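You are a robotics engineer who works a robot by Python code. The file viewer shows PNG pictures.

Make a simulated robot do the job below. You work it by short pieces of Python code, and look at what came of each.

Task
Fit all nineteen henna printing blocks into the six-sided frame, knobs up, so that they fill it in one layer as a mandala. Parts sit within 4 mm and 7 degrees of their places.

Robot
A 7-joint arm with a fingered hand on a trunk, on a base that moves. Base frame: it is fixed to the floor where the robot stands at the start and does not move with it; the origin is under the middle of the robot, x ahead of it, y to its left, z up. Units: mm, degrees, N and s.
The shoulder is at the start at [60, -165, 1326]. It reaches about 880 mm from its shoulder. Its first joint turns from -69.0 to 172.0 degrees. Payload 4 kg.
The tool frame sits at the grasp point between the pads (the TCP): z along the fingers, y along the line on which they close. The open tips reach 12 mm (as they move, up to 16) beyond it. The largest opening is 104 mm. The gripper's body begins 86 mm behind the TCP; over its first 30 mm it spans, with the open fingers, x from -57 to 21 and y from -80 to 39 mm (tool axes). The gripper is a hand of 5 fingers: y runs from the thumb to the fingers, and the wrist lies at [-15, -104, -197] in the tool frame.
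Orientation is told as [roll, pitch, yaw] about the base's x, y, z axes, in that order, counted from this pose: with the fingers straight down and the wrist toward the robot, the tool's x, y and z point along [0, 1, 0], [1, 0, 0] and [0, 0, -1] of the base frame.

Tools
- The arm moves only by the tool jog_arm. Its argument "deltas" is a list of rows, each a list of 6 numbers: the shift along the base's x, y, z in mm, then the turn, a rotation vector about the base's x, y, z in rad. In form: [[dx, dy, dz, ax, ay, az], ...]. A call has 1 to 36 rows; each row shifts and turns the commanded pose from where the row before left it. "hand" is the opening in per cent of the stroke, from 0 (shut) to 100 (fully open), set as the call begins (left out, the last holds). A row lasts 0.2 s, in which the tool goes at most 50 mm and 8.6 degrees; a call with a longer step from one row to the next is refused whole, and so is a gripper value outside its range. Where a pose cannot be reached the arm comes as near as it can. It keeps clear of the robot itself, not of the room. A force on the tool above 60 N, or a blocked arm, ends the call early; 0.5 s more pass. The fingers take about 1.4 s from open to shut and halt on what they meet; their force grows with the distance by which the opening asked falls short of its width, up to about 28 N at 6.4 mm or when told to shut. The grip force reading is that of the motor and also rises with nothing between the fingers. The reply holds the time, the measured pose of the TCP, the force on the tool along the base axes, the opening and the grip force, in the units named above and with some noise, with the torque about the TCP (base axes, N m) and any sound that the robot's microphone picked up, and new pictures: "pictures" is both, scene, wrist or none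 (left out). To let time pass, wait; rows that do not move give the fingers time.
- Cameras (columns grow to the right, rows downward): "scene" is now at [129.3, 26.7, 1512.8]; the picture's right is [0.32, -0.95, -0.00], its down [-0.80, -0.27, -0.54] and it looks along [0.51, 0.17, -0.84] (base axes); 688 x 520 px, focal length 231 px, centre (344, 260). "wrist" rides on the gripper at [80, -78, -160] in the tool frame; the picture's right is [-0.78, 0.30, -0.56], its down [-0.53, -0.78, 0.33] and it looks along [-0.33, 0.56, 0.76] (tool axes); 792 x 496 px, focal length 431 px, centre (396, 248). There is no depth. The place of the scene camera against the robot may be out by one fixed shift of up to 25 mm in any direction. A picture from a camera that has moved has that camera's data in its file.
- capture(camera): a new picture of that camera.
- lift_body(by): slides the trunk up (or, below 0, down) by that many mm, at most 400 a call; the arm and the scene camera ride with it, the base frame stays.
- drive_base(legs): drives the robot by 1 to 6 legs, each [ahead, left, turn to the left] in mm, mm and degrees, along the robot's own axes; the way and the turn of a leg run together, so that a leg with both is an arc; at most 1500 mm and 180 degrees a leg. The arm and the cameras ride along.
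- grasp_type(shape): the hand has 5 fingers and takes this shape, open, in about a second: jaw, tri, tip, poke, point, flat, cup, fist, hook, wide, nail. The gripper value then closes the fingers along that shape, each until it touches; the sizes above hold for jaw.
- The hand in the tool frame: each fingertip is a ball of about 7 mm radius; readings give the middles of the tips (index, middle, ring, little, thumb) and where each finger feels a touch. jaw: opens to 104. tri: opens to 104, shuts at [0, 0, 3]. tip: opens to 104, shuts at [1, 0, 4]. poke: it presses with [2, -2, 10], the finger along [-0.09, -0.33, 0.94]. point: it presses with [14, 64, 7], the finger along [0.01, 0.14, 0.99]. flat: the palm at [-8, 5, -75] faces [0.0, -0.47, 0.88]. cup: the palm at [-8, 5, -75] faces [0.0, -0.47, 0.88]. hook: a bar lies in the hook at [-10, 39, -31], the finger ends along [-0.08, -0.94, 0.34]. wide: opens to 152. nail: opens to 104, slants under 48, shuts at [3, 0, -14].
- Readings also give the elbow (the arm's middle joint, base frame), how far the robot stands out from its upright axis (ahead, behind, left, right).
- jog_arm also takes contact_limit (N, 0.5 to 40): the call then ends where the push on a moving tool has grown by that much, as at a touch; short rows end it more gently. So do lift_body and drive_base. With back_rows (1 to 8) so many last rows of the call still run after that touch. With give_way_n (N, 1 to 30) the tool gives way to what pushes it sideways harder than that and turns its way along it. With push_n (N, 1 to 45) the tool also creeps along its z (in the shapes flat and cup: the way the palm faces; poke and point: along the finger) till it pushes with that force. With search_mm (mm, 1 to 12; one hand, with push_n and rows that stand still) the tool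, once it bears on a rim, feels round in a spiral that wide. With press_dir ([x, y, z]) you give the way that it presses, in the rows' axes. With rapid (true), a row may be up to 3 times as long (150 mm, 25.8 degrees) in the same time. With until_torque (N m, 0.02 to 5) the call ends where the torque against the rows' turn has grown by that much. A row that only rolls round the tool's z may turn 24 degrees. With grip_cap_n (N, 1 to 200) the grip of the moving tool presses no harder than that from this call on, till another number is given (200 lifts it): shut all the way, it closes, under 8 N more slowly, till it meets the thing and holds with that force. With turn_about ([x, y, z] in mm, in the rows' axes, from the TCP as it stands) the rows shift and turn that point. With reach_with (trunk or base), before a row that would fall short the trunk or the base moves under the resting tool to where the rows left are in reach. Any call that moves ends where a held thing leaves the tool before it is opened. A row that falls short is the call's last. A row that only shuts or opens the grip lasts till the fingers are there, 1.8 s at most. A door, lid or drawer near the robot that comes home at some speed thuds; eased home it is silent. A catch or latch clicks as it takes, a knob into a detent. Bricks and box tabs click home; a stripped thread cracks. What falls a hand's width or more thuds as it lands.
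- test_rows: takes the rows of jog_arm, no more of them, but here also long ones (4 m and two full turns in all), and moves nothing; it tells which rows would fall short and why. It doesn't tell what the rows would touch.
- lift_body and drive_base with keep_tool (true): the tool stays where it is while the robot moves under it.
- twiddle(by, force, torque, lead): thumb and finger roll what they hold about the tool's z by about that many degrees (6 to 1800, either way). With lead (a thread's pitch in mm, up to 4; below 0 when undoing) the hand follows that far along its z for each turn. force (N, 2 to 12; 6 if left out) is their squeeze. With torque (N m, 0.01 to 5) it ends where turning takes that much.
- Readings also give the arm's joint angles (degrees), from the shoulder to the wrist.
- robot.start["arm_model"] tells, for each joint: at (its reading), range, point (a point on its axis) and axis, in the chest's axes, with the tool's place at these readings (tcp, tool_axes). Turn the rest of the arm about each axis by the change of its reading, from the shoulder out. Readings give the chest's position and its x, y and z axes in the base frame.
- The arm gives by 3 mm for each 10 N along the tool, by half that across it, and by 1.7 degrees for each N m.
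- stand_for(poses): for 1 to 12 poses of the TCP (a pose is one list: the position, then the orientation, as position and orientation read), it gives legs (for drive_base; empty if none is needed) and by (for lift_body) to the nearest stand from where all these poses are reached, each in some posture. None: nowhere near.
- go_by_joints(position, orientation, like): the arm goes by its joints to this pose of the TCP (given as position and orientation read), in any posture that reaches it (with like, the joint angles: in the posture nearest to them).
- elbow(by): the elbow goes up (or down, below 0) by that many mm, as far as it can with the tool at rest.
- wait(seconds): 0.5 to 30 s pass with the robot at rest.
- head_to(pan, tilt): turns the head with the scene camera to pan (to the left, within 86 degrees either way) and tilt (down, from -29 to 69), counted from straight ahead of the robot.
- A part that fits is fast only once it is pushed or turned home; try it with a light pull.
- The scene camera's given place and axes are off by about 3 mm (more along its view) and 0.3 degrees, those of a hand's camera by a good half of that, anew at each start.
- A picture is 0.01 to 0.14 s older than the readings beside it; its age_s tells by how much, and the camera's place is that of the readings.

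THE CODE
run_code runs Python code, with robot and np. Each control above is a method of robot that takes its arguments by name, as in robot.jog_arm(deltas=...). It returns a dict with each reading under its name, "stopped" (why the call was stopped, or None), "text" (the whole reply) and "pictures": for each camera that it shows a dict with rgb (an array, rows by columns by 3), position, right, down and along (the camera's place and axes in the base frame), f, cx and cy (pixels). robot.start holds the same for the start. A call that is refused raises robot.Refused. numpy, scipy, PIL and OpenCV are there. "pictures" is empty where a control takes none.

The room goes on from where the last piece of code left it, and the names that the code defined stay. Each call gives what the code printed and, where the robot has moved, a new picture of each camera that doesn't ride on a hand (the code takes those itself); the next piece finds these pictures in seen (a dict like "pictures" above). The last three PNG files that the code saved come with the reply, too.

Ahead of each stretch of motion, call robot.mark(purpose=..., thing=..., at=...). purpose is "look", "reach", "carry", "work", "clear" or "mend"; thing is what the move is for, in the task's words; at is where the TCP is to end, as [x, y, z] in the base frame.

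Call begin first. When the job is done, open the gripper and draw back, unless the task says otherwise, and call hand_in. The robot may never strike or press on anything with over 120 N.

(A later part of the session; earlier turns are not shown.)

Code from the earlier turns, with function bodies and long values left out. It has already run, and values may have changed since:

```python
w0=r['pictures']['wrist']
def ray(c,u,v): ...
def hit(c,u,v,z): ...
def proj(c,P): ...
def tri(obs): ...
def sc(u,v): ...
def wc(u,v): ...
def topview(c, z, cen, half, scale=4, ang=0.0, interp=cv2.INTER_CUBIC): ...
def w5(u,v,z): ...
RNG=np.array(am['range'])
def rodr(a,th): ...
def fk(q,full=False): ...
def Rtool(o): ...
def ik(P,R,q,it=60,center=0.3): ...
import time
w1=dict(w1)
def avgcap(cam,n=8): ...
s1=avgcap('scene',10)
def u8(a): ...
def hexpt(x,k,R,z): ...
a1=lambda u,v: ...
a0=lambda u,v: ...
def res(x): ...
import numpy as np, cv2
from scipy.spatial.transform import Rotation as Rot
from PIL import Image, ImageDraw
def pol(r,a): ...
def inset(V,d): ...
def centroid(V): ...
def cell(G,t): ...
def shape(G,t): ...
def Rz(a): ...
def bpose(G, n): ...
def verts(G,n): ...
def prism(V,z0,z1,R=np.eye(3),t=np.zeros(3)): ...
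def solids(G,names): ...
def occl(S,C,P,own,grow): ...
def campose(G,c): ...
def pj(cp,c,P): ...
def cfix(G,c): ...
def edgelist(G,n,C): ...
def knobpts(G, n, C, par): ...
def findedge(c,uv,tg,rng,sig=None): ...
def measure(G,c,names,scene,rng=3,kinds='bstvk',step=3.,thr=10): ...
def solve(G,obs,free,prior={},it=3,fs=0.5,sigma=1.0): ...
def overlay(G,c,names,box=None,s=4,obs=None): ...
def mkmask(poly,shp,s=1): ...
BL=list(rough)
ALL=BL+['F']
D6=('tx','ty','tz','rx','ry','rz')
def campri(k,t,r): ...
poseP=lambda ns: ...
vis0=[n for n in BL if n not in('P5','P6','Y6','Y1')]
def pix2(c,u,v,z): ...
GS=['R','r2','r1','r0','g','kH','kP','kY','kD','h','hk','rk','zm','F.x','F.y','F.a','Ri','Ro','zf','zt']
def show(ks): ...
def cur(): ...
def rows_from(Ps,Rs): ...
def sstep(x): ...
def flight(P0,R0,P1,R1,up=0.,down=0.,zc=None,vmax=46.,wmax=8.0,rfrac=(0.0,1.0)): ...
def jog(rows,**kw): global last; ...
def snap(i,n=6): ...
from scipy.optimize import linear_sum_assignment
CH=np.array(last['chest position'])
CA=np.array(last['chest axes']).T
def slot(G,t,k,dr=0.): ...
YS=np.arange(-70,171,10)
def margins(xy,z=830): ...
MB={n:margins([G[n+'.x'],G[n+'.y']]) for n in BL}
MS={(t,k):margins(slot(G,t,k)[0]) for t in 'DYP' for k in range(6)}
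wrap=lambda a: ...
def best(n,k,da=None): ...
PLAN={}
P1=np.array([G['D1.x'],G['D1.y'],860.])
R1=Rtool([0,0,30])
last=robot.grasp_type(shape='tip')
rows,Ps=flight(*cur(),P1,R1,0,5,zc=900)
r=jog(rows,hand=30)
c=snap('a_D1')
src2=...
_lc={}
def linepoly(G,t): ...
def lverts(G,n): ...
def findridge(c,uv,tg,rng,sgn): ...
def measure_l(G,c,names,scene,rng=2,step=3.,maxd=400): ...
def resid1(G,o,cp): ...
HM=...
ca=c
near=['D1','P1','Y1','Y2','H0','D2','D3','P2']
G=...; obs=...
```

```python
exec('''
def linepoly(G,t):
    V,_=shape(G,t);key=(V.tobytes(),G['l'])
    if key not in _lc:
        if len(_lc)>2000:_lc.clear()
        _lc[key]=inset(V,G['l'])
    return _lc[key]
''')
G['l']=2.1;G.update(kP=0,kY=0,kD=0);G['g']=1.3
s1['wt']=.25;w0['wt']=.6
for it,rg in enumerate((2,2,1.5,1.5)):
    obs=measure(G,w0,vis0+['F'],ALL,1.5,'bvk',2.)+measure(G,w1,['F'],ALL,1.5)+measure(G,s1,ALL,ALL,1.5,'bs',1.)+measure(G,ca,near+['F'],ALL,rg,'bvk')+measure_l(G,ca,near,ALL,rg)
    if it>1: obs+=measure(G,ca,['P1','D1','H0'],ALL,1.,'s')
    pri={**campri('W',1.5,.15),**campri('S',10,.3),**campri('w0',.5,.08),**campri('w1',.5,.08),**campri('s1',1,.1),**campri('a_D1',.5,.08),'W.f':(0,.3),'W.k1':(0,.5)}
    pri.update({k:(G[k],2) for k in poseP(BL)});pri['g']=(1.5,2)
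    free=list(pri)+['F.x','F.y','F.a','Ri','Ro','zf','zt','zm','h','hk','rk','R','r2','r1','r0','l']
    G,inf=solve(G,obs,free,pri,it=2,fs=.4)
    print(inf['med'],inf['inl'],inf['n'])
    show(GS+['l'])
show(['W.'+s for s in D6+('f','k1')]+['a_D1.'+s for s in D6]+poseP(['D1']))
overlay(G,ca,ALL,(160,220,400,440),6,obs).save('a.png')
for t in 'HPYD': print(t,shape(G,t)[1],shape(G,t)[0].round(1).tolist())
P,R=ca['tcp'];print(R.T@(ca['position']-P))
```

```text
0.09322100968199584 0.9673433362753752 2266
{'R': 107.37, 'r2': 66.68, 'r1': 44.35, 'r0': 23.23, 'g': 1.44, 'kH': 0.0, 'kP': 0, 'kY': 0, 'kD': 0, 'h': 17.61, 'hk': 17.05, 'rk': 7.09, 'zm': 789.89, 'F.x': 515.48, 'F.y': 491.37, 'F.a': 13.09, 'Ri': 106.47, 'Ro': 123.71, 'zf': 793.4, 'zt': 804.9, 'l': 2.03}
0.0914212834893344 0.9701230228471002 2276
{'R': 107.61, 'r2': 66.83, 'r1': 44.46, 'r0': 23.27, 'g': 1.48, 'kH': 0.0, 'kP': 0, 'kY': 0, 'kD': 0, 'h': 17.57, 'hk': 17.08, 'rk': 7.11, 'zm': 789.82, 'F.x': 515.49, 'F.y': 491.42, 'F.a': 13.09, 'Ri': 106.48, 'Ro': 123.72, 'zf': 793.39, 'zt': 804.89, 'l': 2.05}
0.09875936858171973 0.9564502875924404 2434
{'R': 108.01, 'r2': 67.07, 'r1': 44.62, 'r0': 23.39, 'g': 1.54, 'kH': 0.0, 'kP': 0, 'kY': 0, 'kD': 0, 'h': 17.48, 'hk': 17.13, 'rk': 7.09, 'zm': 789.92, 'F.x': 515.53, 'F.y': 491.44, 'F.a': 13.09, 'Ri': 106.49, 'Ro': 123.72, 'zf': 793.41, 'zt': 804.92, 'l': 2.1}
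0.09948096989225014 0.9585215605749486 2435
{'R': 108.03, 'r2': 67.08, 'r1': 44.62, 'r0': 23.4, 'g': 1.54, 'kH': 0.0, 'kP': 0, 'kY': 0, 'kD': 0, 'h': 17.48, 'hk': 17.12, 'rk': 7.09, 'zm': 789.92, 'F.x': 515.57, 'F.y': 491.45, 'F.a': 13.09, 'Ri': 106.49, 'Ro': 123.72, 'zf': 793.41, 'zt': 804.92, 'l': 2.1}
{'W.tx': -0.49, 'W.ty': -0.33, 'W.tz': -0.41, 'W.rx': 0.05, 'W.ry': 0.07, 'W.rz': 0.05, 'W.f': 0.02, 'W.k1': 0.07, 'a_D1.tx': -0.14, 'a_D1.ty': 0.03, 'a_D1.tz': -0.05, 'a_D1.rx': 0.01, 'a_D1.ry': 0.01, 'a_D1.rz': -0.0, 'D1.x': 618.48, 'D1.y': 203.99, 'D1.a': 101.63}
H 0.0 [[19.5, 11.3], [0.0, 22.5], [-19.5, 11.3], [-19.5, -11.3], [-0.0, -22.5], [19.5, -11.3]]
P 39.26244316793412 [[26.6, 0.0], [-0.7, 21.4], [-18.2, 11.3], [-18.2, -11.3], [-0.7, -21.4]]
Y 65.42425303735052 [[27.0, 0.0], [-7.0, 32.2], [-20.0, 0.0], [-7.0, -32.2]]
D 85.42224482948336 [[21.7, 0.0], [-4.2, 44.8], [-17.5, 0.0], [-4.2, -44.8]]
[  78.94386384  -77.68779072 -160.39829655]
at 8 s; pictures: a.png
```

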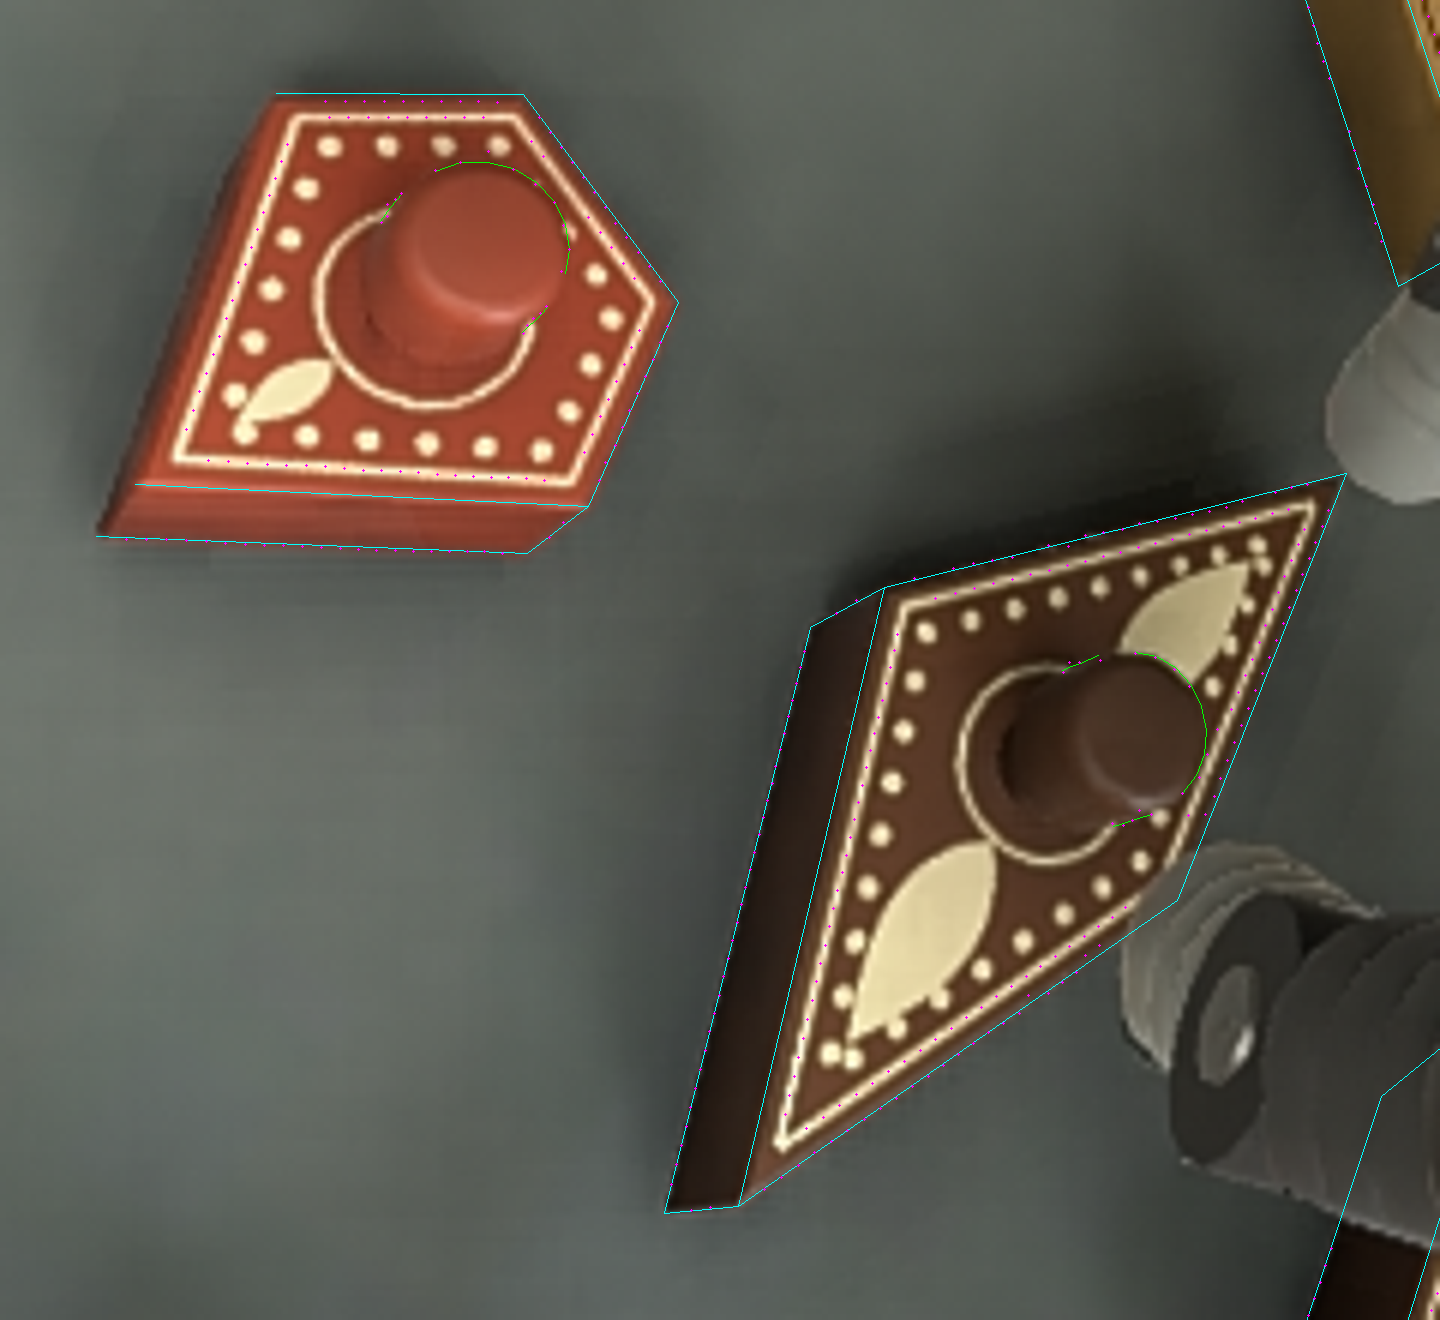

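```python
def ease(P0,R0,P1,R1,n,early=0.6):
    t=np.linspace(0,1,n+1);fz=sstep(t)*.6+.4*t;fx=sstep(t/early)
    rv=Rot.from_matrix(R1@R0.T).as_rotvec();P0=np.array(P0,float);d=np.array(P1)-P0
    return rows_from([P0+d*[a,a,b] for a,b in zip(fx,fz)],[Rot.from_rotvec(rv*a).as_matrix()@R0 for a in fx])
KOFF=np.array([0.3,-0.8,0]);ZG=821.5
R1=Rtool([0,0,30]);P1=np.array([G['D1.x'],G['D1.y'],ZG])-R1@KOFF
r=jog(ease(*cur(),P1,R1,4))
cb=snap('b_D1')
r=jog([[0]*6],hand=0,grip_cap_n=10);print(r['text'])
cg=snap('g_D1')
a=Image.new('RGB',(1600,800))
for i,x in enumerate((cb,cg)): a.paste(overlay(G,x,['D1'],(260,230,460,430),4),(800*i,0))
a.save('a.png')
```

```text
t 9.4 pos [618.4, 203.9, 820.0] ori [-0.2, 0.1, 30.2] F [0.9, 0.1, 0.3] gap 31.3 grip 0.1 q [12.2, 39.8, -38.8, 99.4, 19.8, -51.4, 31.5] 
 t 11.1 pos [618.4, 204.1, 820.5] ori [-0.2, 0.1, 30.2] F [-0.1, 0.0, -0.3] gap 11.2 grip 10.0 q [12.1, 39.8, -38.8, 99.5, 19.8, -51.4, 31.5] 
time: 11.1
position: [618.4, 204.1, 820.5]
orientation: [-0.2, 0.1, 30.2]
ft_force: [-0.1, 0.0, -0.3]
mean force: [0.14, 0.15, 0.24]
ft_torque: [0.02, 0.01, 0.01]
finger_gap: 11.2
gripper_force: 10.0
shape: tip
fingertips: [[0.2, 9.0, 4.3], [-8.5, -3.0, -51.9], [-25.2, -6.9, -60.1], [-36.0, -8.6, -66.4], [0.1, -15.1, 2.9]]
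touch: [[0.2, 3.7, 3.9], -, -, -, [-1.2, -8.5, 2.1]]
joint angles: [12.1, 39.8, -38.8, 99.5, 19.8, -51.4, 31.5]
elbow: [339.6, -110.2, 1066.0]
joints allow a turn about the tool's z of: [200.0, -200.0]
trunk travel left (down, up): [-821.0, 89.0]
robot x, y, heading: [93.1, 202.4, 18.6]
stands out: [543.0, 240.0, 240.0, 457.0]
chest position: [98.3, 199.8, 1326.2]
chest axes: [[0.9472, 0.3206, -0.0017], [-0.3206, 0.9472, 0.0027], [0.0024, -0.002, 1.0]]
head pan, tilt: [-4.9, 60.0]
at 11 s; pictures: scene, a.png
```

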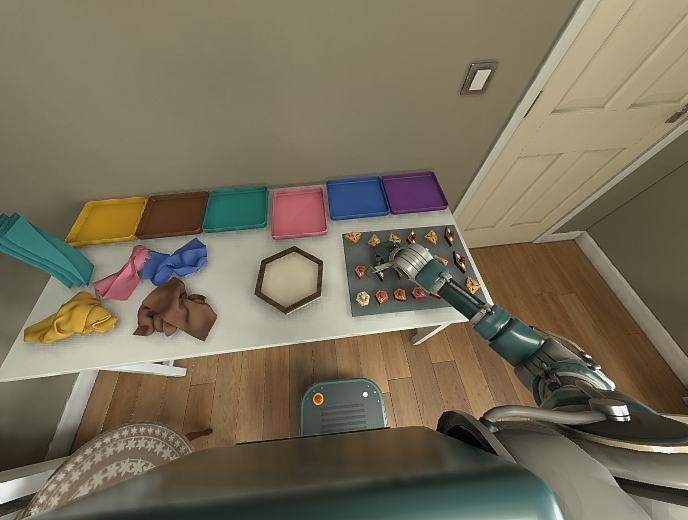

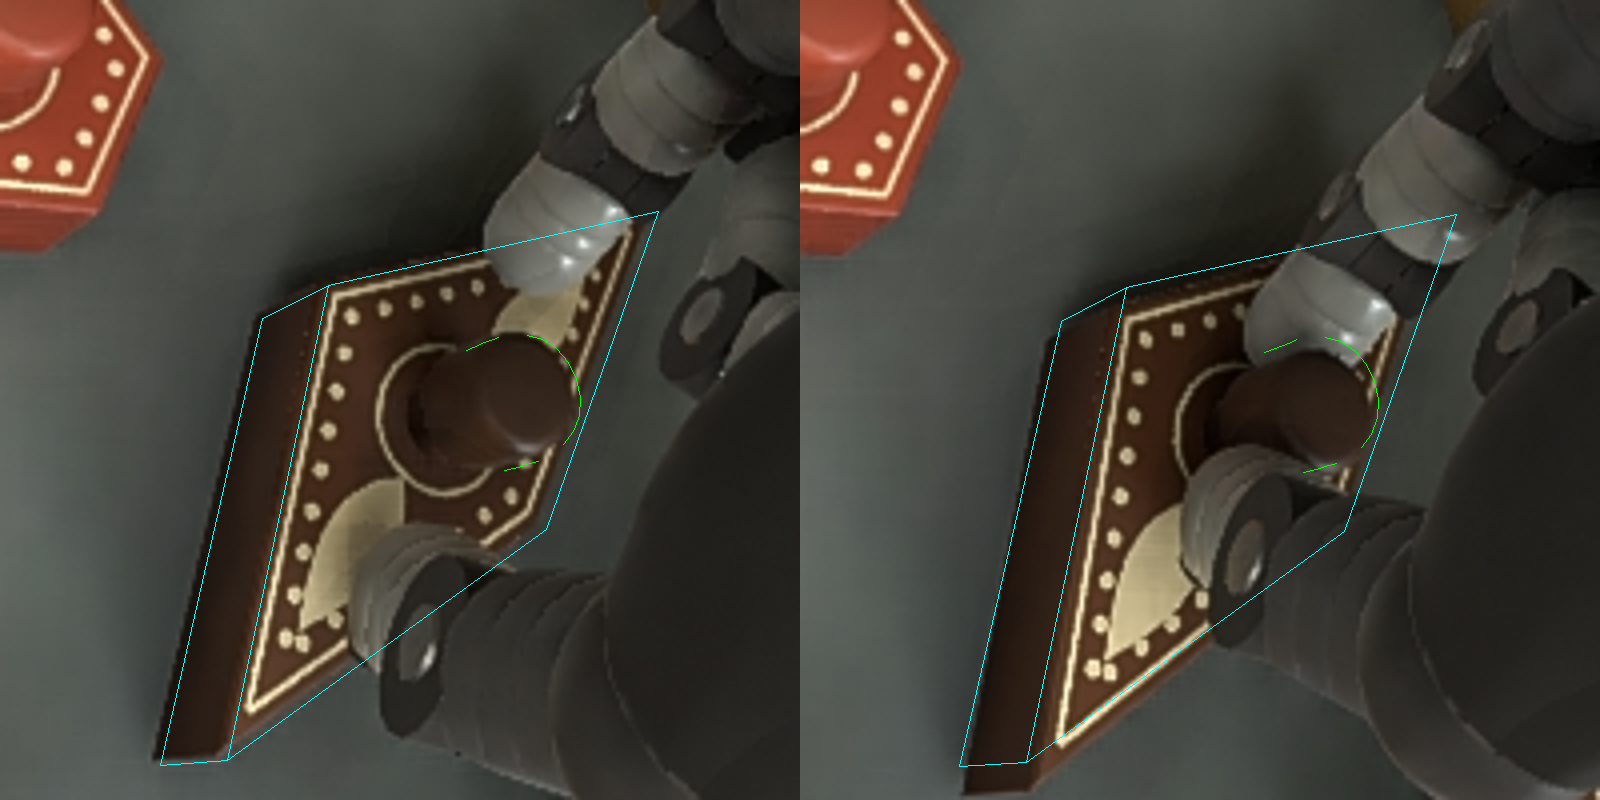

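```python
Image.fromarray(u8(cg['rgb'])).resize((1584,992),Image.BICUBIC).save('b.png')
HG=[(738,625),(745,595),(762,570),(785,540),(800,505),(822,495),(842,450),(905,400),(995,338),(1100,326),(1584,675),(1584,992),(1165,992),(1075,825),(935,880),(885,885),(805,830),(720,790),(705,740),(706,700),(725,678),(760,678),(790,700),(835,705),(850,670),(850,630),(868,600),(830,618),(815,640),(785,640),(770,632),(748,648)]
MG=mkmask(HG,(496,792),2);MO=mkmask(HM,(496,792),2)
cg['mask']=MG;cb['mask']=MO
def cam_fit(G,c,scene,rngs=(4,2.5,1.5),t=1.,rr=.2,names=None):
    for rg in rngs:
        nm=names or scene
        obs=measure(G,c,nm,scene,rg,'bv')+measure_l(G,c,nm,scene,rg)
        pri=campri(c['id'],t,rr)
        G,inf=solve(G,obs,list(pri),pri,it=2,fs=max(.4,rg/3))
    return G,inf,obs
def held_fit(G,c,n,scene,rngs=(5,3,2,1.5,1.2),tilt=3.,pos=4.):
    G=dict(G);keys=[n+s for s in('.x','.y','.z','.a','.rx','.ry')]
    pri={k:(G[k],s) for k,s in zip(keys,(pos,pos,pos/2,5,tilt,tilt))}
    for rg in rngs:
        obs=measure(G,c,[n],scene,rg,'bv' if rg>1.5 else 'bvk',2.)+measure_l(G,c,[n],scene,rg,2.)
        G,inf=solve(G,obs,keys,pri,it=2,fs=max(.35,rg/3))
    return G,inf,obs
oth=[n for n in ALL if n!='D1']
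for x in (cb,cg):
    G,inf,obs=cam_fit(G,x,ALL,names=oth if x is cg else ALL);print(inf['med'],inf['n']);show([x['id']+'.'+s for s in D6])
    P,R=x['tcp'];print(R.T@(x['position']-P),x['age_s'])
Gh=dict(G);Gh['on_D1']=None;Gh['D1.z']=G['zm'];Gh['D1.rx']=Gh['D1.ry']=0.
Gh['D1.x']-=2.5*np.cos(np.radians(30));Gh['D1.y']-=2.5*np.sin(np.radians(30))
Gh,inf,obs=held_fit(Gh,cg,'D1',ALL)
print({k:round(Gh[k],2) for k in inf['sd']},{k:round(v,2) for k,v in inf['sd'].items()},inf['med'],inf['inl'],inf['n']);show(poseP(['D1'])+['zm'])
overlay(Gh,cg,['D1'],(260,240,460,440),6,obs).save('a.png')
```

```text
0.091103644542469 534
{'b_D1.tx': 0.52, 'b_D1.ty': -0.72, 'b_D1.tz': 0.13, 'b_D1.rx': -0.03, 'b_D1.ry': 0.0, 'b_D1.rz': -0.01}
[  80.17758373  -76.97693691 -160.74674569] 0.04
0.09500451108135183 442
{'g_D1.tx': 0.6, 'g_D1.ty': -0.71, 'g_D1.tz': 0.08, 'g_D1.rx': -0.03, 'g_D1.ry': 0.01, 'g_D1.rz': -0.01}
[  80.1414593   -77.11366618 -160.74638095] 0.037
{'D1.x': 616.83, 'D1.y': 202.75, 'D1.z': 790.63, 'D1.a': 104.31, 'D1.rx': 0.55, 'D1.ry': 0.07} {'D1.x': np.float64(0.46), 'D1.y': np.float64(0.24), 'D1.z': np.float64(0.61), 'D1.a': np.float64(0.46), 'D1.rx': np.float64(0.84), 'D1.ry': np.float64(0.75)} 0.05853379720432515 0.9736842105263158 152
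{'D1.x': 618.48, 'D1.y': 203.99, 'D1.a': 101.63, 'zm': 789.92}
at 11 s; pictures: b.png, a.png
```

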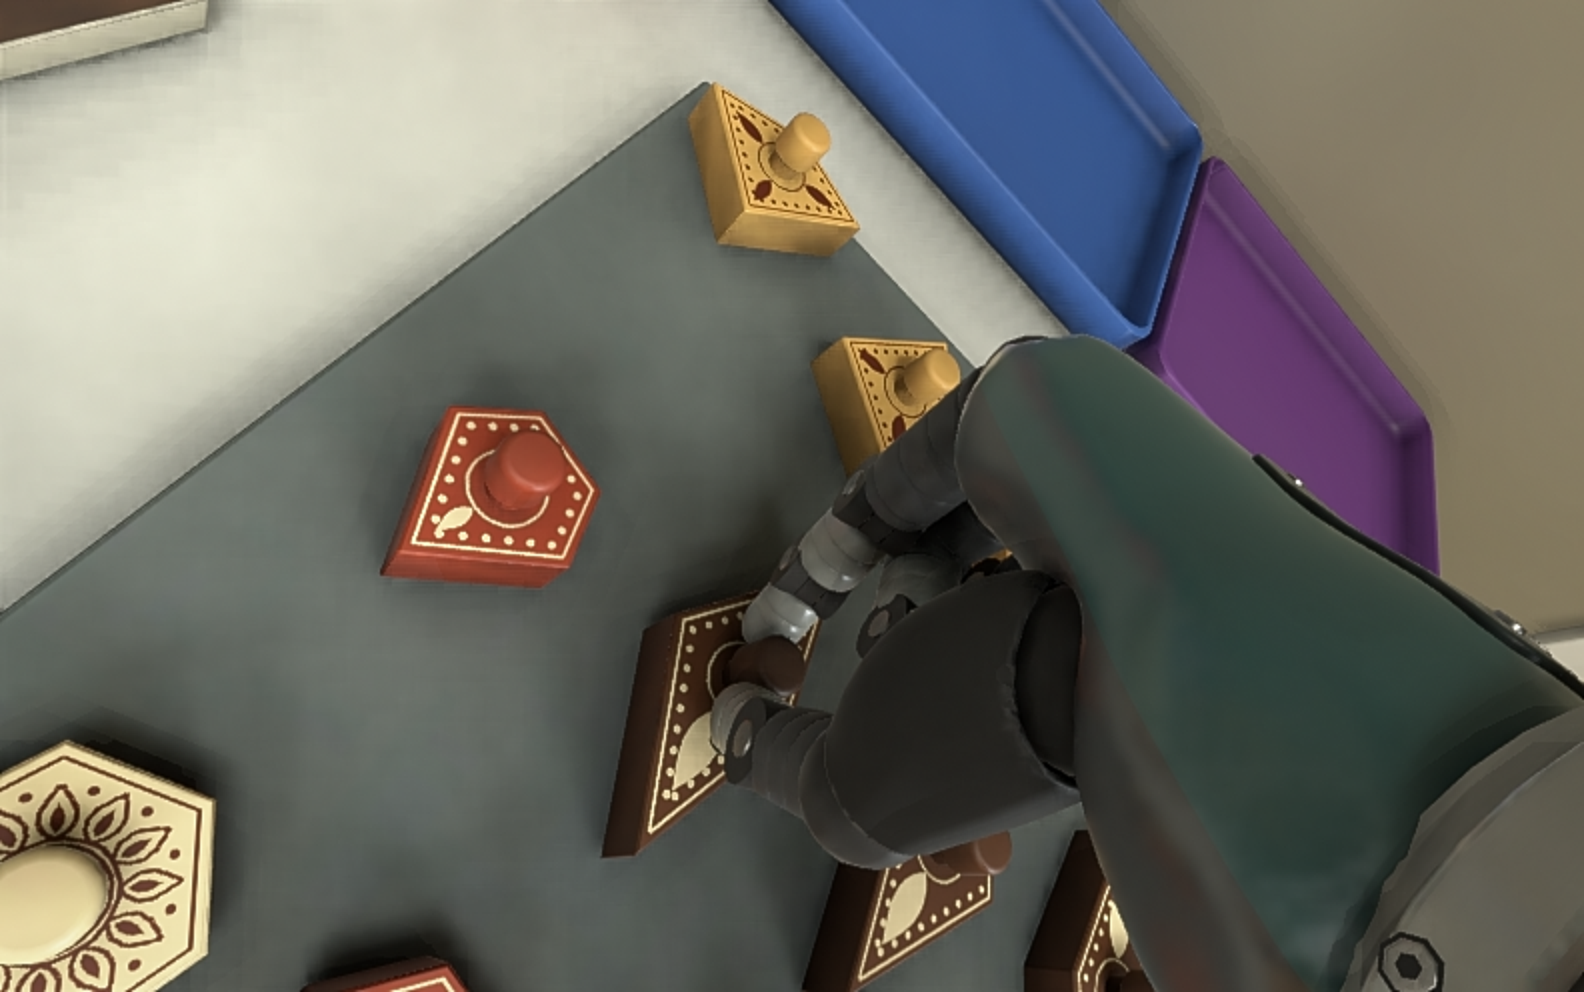

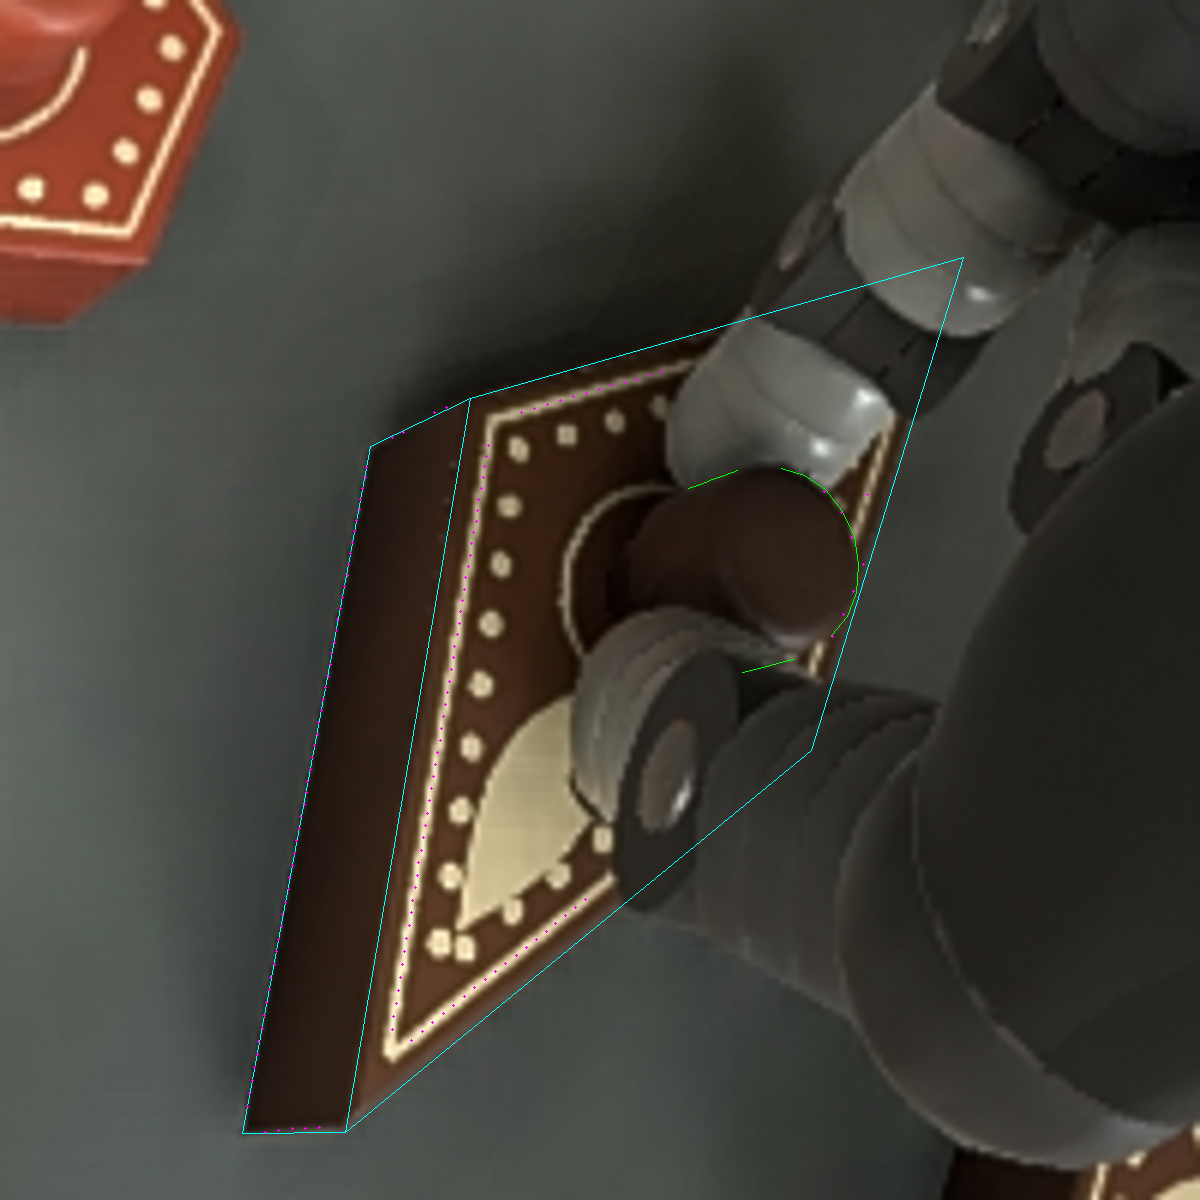

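```python
def goal_tcp(Gh,n,xy,a,z,tiltgain=0.):
    Rb,tb=bpose(Gh,n);P,R=cur()
    tl=Rot.from_rotvec(np.radians([Gh[n+'.rx'],Gh[n+'.ry'],0])*tiltgain).as_matrix()
    dR=Rz(a-Gh[n+'.a'])@tl.T
    return np.r_[xy,z]+dR@(P-tb),dR@R
def carry_pred(Gh,n,c0,c1):
    # held block pose in picture c1, from its pose in picture c0
    Ra,Ca,_,_=campose(Gh,c0);Rb_,Cb,_,_=campose(Gh,c1);R,t=bpose(Gh,n);dR=Rb_@Ra.T
    R2=dR@R;t2=Cb+dR@(t-Ca);up=R2[:,2];ax=np.cross([0,0,1.],up);rv=ax/max(1e-9,np.linalg.norm(ax))*np.arcsin(np.linalg.norm(ax))
    Rr=Rot.from_rotvec(-rv).as_matrix()@R2;G2=dict(Gh)
    G2.update({n+'.x':t2[0],n+'.y':t2[1],n+'.z':t2[2],n+'.a':np.degrees(np.arctan2(Rr[1,0],Rr[0,0])),n+'.rx':np.degrees(rv[0]),n+'.ry':np.degrees(rv[1])})
    return G2
Gmat=dict(G)   # places on the mat, for later refits
xy,a=slot(G,'D',2,-2.)
P1,R1=goal_tcp(Gh,'D1',xy,a,814)
robot.mark(purpose='carry',thing='dark kite printing block',at=[float(P1[0]),float(P1[1]),824.])
rows,Ps=flight(*cur(),P1,R1,25,12,zc=885);print(Ps.round().tolist())
r=jog(rows)
ch=snap('h_D1');ch['mask']=MG
Gh=carry_pred(Gh,'D1',cg,ch)
overlay(Gh,ch,['F','D1'],None,2).save('a.png')
```

```text
[[618.0, 204.0, 820.0], [618.0, 204.0, 832.0], [617.0, 208.0, 856.0], [603.0, 237.0, 874.0], [585.0, 277.0, 884.0], [567.0, 318.0, 889.0], [548.0, 358.0, 891.0], [530.0, 399.0, 892.0], [511.0, 440.0, 890.0], [493.0, 481.0, 886.0], [476.0, 518.0, 879.0], [463.0, 545.0, 868.0], [459.0, 554.0, 853.0], [459.0, 554.0, 844.0]]
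 t 14.2 pos [460.7, 553.6, 845.2] ori [0.0, 0.1, 59.3] F [0.0, 1.3, -0.4] gap 11.1 grip 10.3 q [28.8, -0.6, -63.2, 81.2, 10.4, -61.0, 25.1]
at 14 s; pictures: scene, a.png
```

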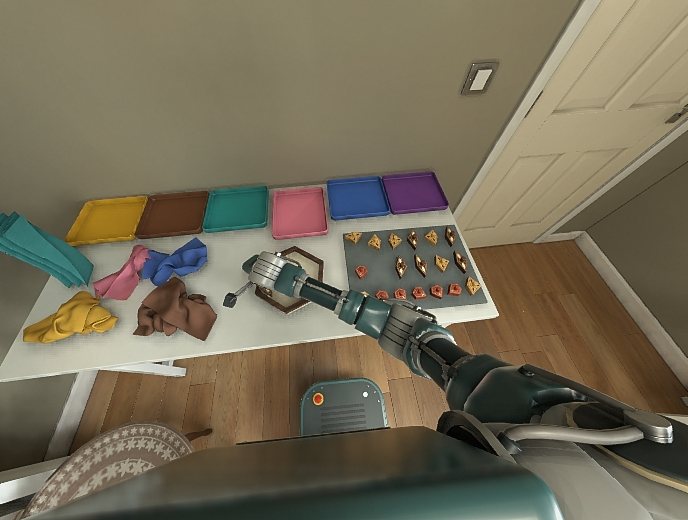

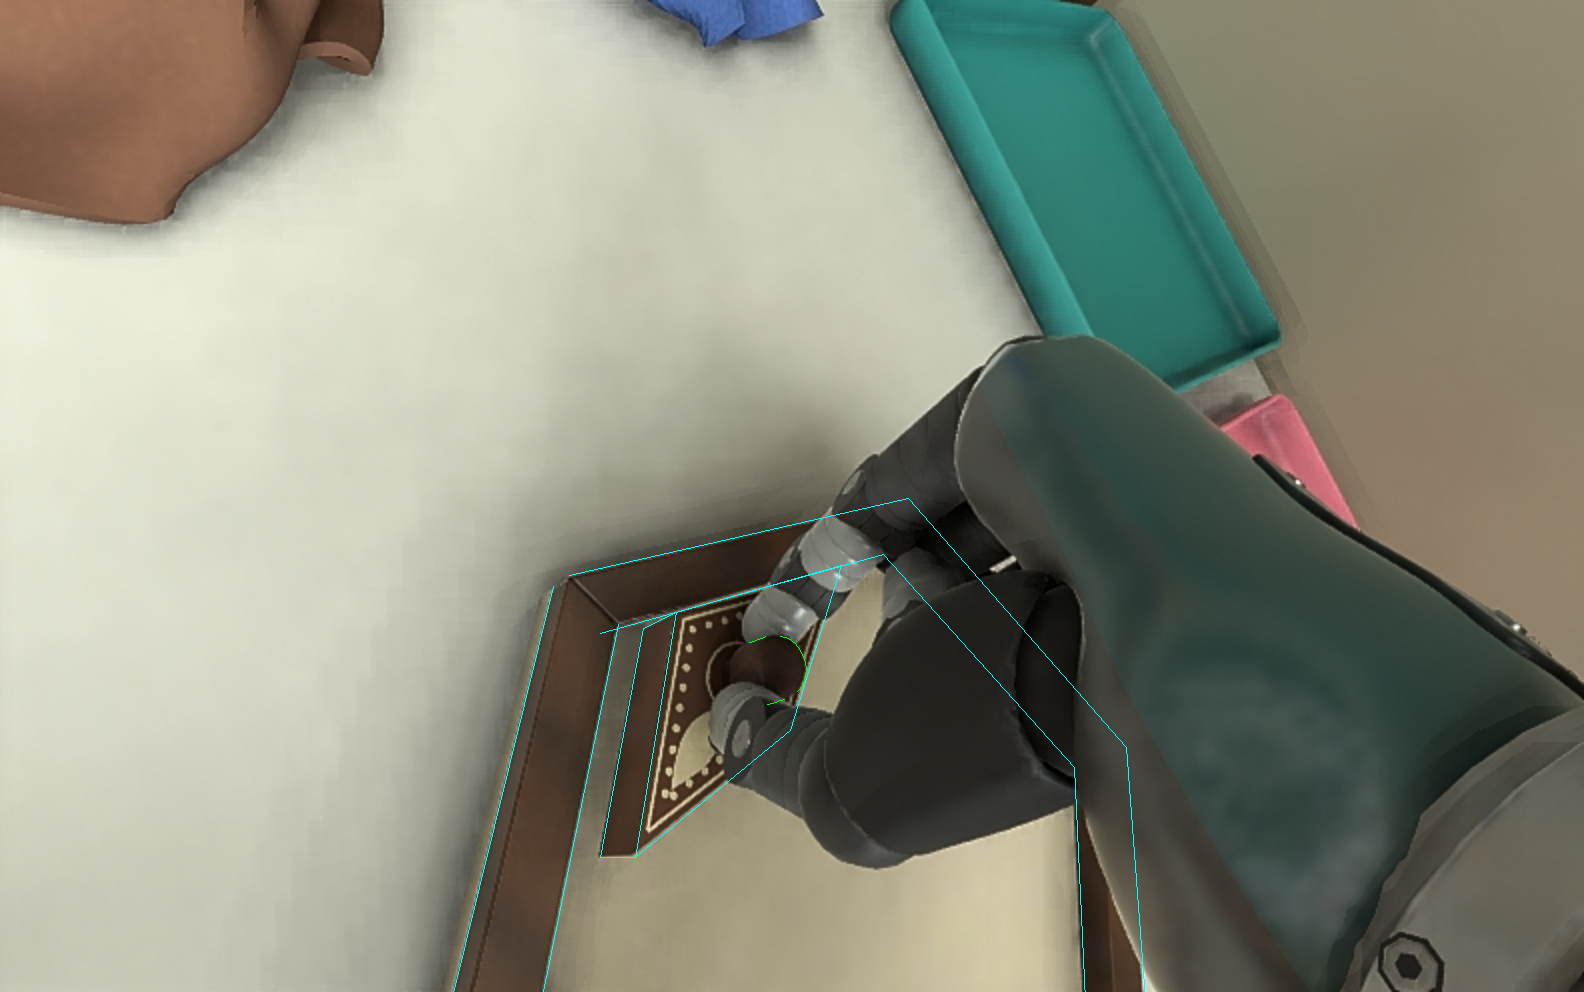

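```python
# each record: picture, names measured in it, static scene at that time
def obs_static(G,c,names,scene,rg=1.5):
    if c['kind']=='S': return measure(G,c,names,scene,1.5,'bs',1.)
    if c['id'] in('w0','w1'): return measure(G,c,names,scene,rg,'bvk',2.)
    return measure(G,c,names,scene,rg,'bv')+measure_l(G,c,names,scene,rg)
def rename(G,n,n2,src):
    for s in('.x','.y','.a','.z','.rx','.ry'):
        if n+s in src: G[n2+s]=src[n+s]
    G['on_'+n2]=src['on_'+n]
GB=dict(G);rename(GB,'D1','D1h',Gh)
REC=[(w0,vis0+['F'],ALL),(w1,['F'],ALL),(s1,ALL,ALL),(ca,ALL,ALL),(cb,ALL,ALL),(ch,['F','D1h'],['F','D1h'])]
def bundle(GB,REC,rgs=(2,1.5),extra=[]):
    for rg in rgs:
        obs=sum([obs_static(GB,c,nm,sc_,rg) for c,nm,sc_ in REC],[])
        pri={**campri('W',1.5,.15),**campri('S',10,.3),'W.f':(0,.2),'W.k1':(0,.3),'g':(1.,2)}
        for c,_,_ in REC: pri.update(campri(c['id'],.6,.08))
        for n in {o['n'] for o in obs}-{'F'}:
            pri.update({k:(GB[k],2) for k in poseP([n])})
            if not GB['on_'+n]: pri.update({n+s:(GB[n+s],2) for s in('.z','.rx','.ry')})
        free=list(pri)+['F.x','F.y','F.a','Ri','Ro','zf','zt','zm','h','hk','rk','R','r2','r1','r0','l']+extra
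        GB,inf=solve(GB,obs,free,pri,it=2,fs=.4,sigma=.5)
        print(round(inf['med'],3),round(inf['inl'],3),inf['n'])
    return GB,inf,obs
t0=time.time()
GB,inf,obs=bundle(GB,REC,(3,2,1.5));print(time.time()-t0)
pr=lambda G,ks:print({k:round(G.get(k,0),2) for k in ks})
pr(GB,GS+['l']);pr(GB,['W.'+s for s in D6+('f','k1')]);pr(GB,['h_D1.'+s for s in D6]);pr(GB,['D1h'+s for s in('.x','.y','.z','.a','.rx','.ry')])
print({k:round(inf['sd'][k],2) for k in GS if k in inf['sd']})
overlay(GB,ch,['F','D1h'],(220,250,460,496),5,obs).save('a.png')
```

```text
0.077 0.974 3165
0.076 0.982 3170
0.076 0.985 3170
6.961127042770386
{'R': 106.94, 'r2': 66.39, 'r1': 44.2, 'r0': 23.14, 'g': 1.19, 'kH': 0.0, 'kP': 0, 'kY': 0, 'kD': 0, 'h': 17.53, 'hk': 17.24, 'rk': 6.83, 'zm': 789.96, 'F.x': 515.73, 'F.y': 491.44, 'F.a': 13.13, 'Ri': 106.49, 'Ro': 123.66, 'zf': 793.09, 'zt': 804.65, 'l': 2.1}
{'W.tx': -0.38, 'W.ty': -0.45, 'W.tz': -0.23, 'W.rx': 0.04, 'W.ry': 0.1, 'W.rz': 0.01, 'W.f': -0.0, 'W.k1': 0.12}
{'h_D1.tx': -0.2, 'h_D1.ty': 0.18, 'h_D1.tz': 0.51, 'h_D1.rx': 0.01, 'h_D1.ry': -0.03, 'h_D1.rz': 0.02}
{'D1h.x': 459.63, 'D1h.y': 550.29, 'D1h.z': 815.03, 'D1h.a': 132.81, 'D1h.rx': 0.12, 'D1h.ry': 0.9}
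{'R': np.float64(4.08), 'r2': np.float64(2.53), 'r1': np.float64(1.71), 'r0': np.float64(0.81), 'g': np.float64(1.42), 'h': np.float64(0.07), 'hk': np.float64(0.3), 'rk': np.float64(0.17), 'zm': np.float64(1.27), 'F.x': np.float64(0.55), 'F.y': np.float64(0.51), 'F.a': np.float64(0.08), 'Ri': np.float64(0.14), 'Ro': np.float64(0.15), 'zf': np.float64(1.27), 'zt': np.float64(1.28)}
at 14 s; pictures: a.png
```

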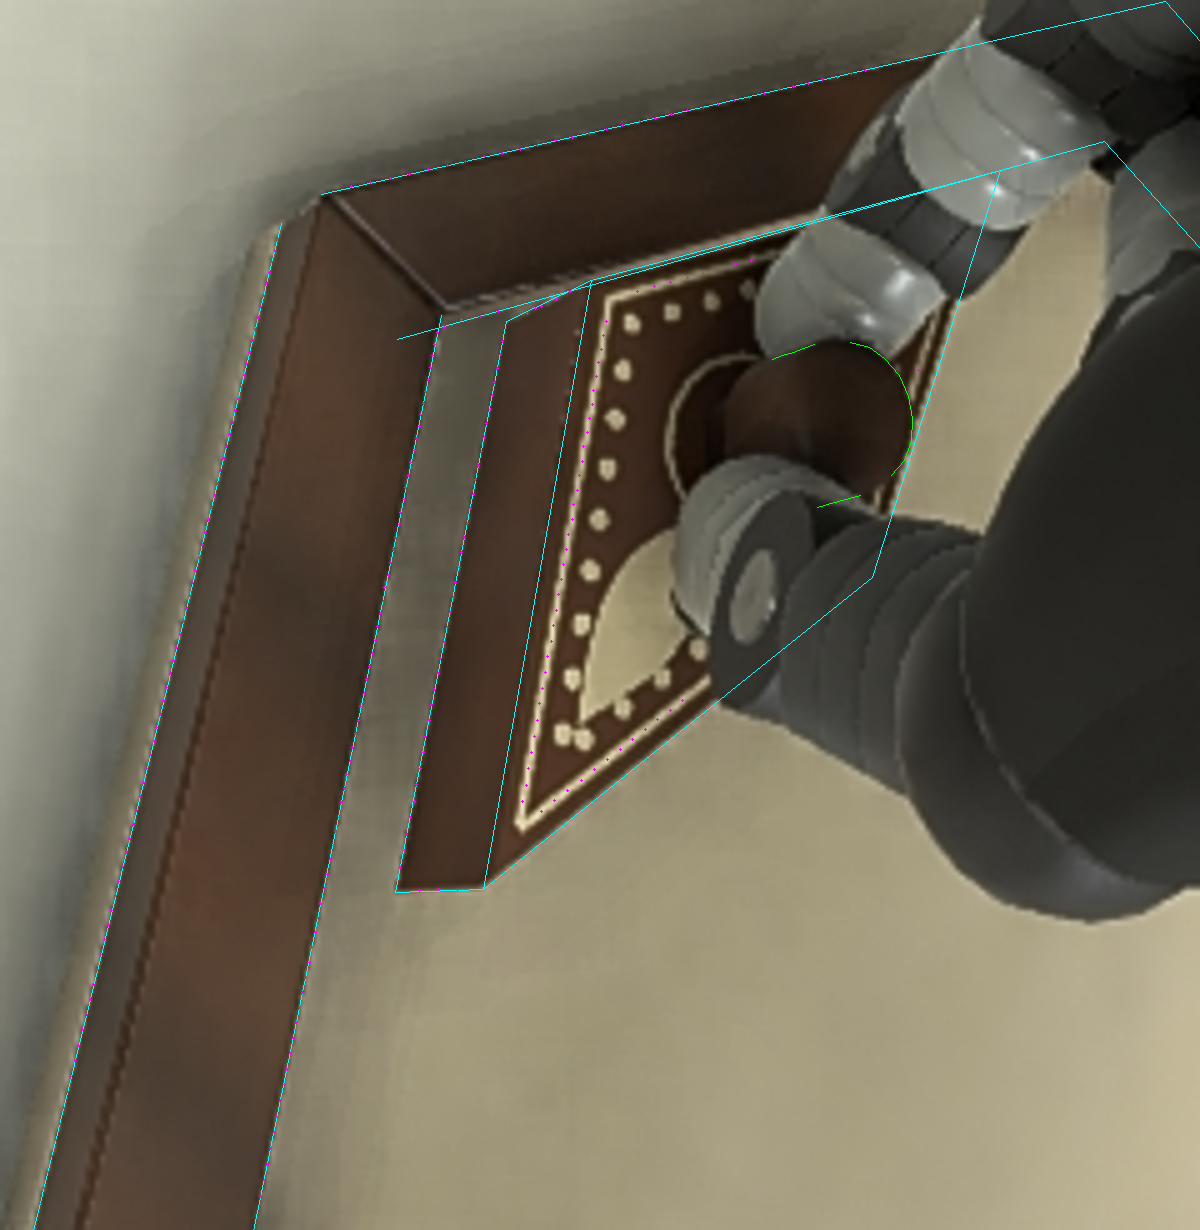

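```python
def bundle(GB,REC,rgs=(2,1.5),extra=[]):
    for rg in rgs:
        obs=sum([obs_static(GB,c,nm,sc_,rg) for c,nm,sc_ in REC],[])
        pri={**campri('W',1.5,.15),**campri('S',10,.3),'W.f':(0,.2),'W.k1':(0,.3),'g':(1.25,.001)}
        for c,_,_ in REC: pri.update(campri(c['id'],.6,.08))
        for n in {o['n'] for o in obs}-{'F'}:
            pri.update({k:(GB[k],2) for k in poseP([n])})
            if not GB['on_'+n]: pri.update({n+s:(GB[n+s],2) for s in('.z','.rx','.ry')})
        free=list(pri)+['F.x','F.y','F.a','Ri','Ro','zf','zt','zm','h','hk','rk','R','r2','r1','r0','l']+extra
        GB,inf=solve(GB,obs,free,pri,it=2,fs=.4,sigma=.5)
        print(round(inf['med'],3),round(inf['inl'],3),inf['n'])
    return GB,inf,obs
GB,inf,obs=bundle(GB,REC,(1.5,));pr(GB,GS)
G=dict(GB);Gh=dict(GB);rename(Gh,'D1','D1h',GB) if False else None
rename(Gh,'D1h','D1',GB)
V,rc=shape(G,'D');print('snug',G['Ri']-V[0,0],rc)
def multi(Gh,n,wps,tiltgain=0.):
    # waypoints for the block: (xy, angle, z)
    Ps=[cur()[0]];Rs=[cur()[1]]
    for xy,a,z in wps:
        P,R=goal_tcp(Gh,n,xy,a,z,tiltgain);Ps.append(P);Rs.append(R)
    return rows_from(Ps,Rs)
zf=G['zf'];x0=np.array([Gh['D1.x'],Gh['D1.y']]);dr=G['Ri']-V[0,0]-rc-.3
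xa,a=slot(G,'D',2,dr-1.2);xb,_=slot(G,'D',2,dr)
wps=[((x0+xa)/2,a,812),(xa,a,807.5),(xa,a,802.5),((xa+xb)/2,a,798),(xb,a,795),(xb,a,zf+.5),(xb,a,zf-.3)]
r=jog(multi(Gh,'D1',wps,.5),contact_limit=4);print(r['text'])
cp_=snap('p_D1');cp_['mask']=MG
Gp=carry_pred(Gh,'D1',ch,cp_)
Gp,inf,obs=cam_fit(Gp,cp_,['F','D1'],names=['F'],t=.6,rr=.08);Gp=carry_pred(Gp|{k:Gh[k] for k in Gh if k.startswith('D1.')},'D1',ch,cp_)
Gp,inf,obs2=held_fit(Gp,cp_,'D1',['F','D1'],(2,1.5,1.2))
pr(Gp,['p_D1.'+s for s in D6]);pr(Gp,['D1'+s for s in('.x','.y','.z','.a','.rx','.ry')]);print(xb,a,zf)
overlay(Gp,cp_,['F','D1'],(220,250,460,496),5,obs+obs2).save('a.png')
```

```text
0.076 0.985 3169
{'R': 107.13, 'r2': 66.51, 'r1': 44.28, 'r0': 23.18, 'g': 1.25, 'kH': 0.0, 'kP': 0, 'kY': 0, 'kD': 0, 'h': 17.53, 'hk': 17.25, 'rk': 6.83, 'zm': 789.99, 'F.x': 515.75, 'F.y': 491.47, 'F.a': 13.13, 'Ri': 106.49, 'Ro': 123.66, 'zf': 793.12, 'zt': 804.68}
snug 84.78161418355322 84.69876702500251
 t 15.8 pos [456.9, 556.1, 823.8] ori [-0.3, -0.2, 59.3] F [0.6, -2.5, 2.2] gap 10.9 grip 10.3 q [27.8, -1.6, -63.8, 77.3, 8.5, -57.3, 25.5] 
time: 15.8
position: [456.9, 556.1, 823.8]
orientation: [-0.3, -0.2, 59.3]
ft_force: [0.6, -2.5, 2.2]
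ft_torque: [-0.02, -0.01, 0.0]
finger_gap: 10.9
gripper_force: 10.3
shape: tip
fingertips: [[0.2, 9.0, 4.3], [-8.9, -2.3, -58.6], [-25.4, -4.1, -65.9], [-37.4, -5.6, -70.8], [0.1, -14.7, 1.4]]
touch: [[0.1, 3.7, 4.0], -, -, -, [-1.0, -9.2, 3.3]]
joint angles: [27.8, -1.6, -63.8, 77.3, 8.5, -57.3, 25.5]
elbow: [353.0, 143.4, 1028.2]
joints allow a turn about the tool's z of: [30.0, -90.0]
trunk travel left (down, up): [-821.0, 89.0]
robot x, y, heading: [93.1, 202.4, 18.6]
stands out: [515.0, 240.0, 261.0, 240.0]
chest position: [98.6, 201.0, 1327.3]
chest axes: [[0.9473, 0.3203, -0.0018], [-0.3203, 0.9473, 0.0011], [0.0021, -0.0004, 1.0]]
head pan, tilt: [-4.9, 60.0]
{'p_D1.tx': 1.04, 'p_D1.ty': -0.66, 'p_D1.tz': 0.35, 'p_D1.rx': -0.05, 'p_D1.ry': -0.06, 'p_D1.rz': 0.02}
{'D1.x': 458.24, 'D1.y': 553.28, 'D1.z': 793.52, 'D1.a': 133.39, 'D1.rx': -0.95, 'D1.ry': -0.82}
[457.99407473 553.12108719] 133.13054066975712 793.1186108767777
at 16 s; pictures: scene, a.png
```

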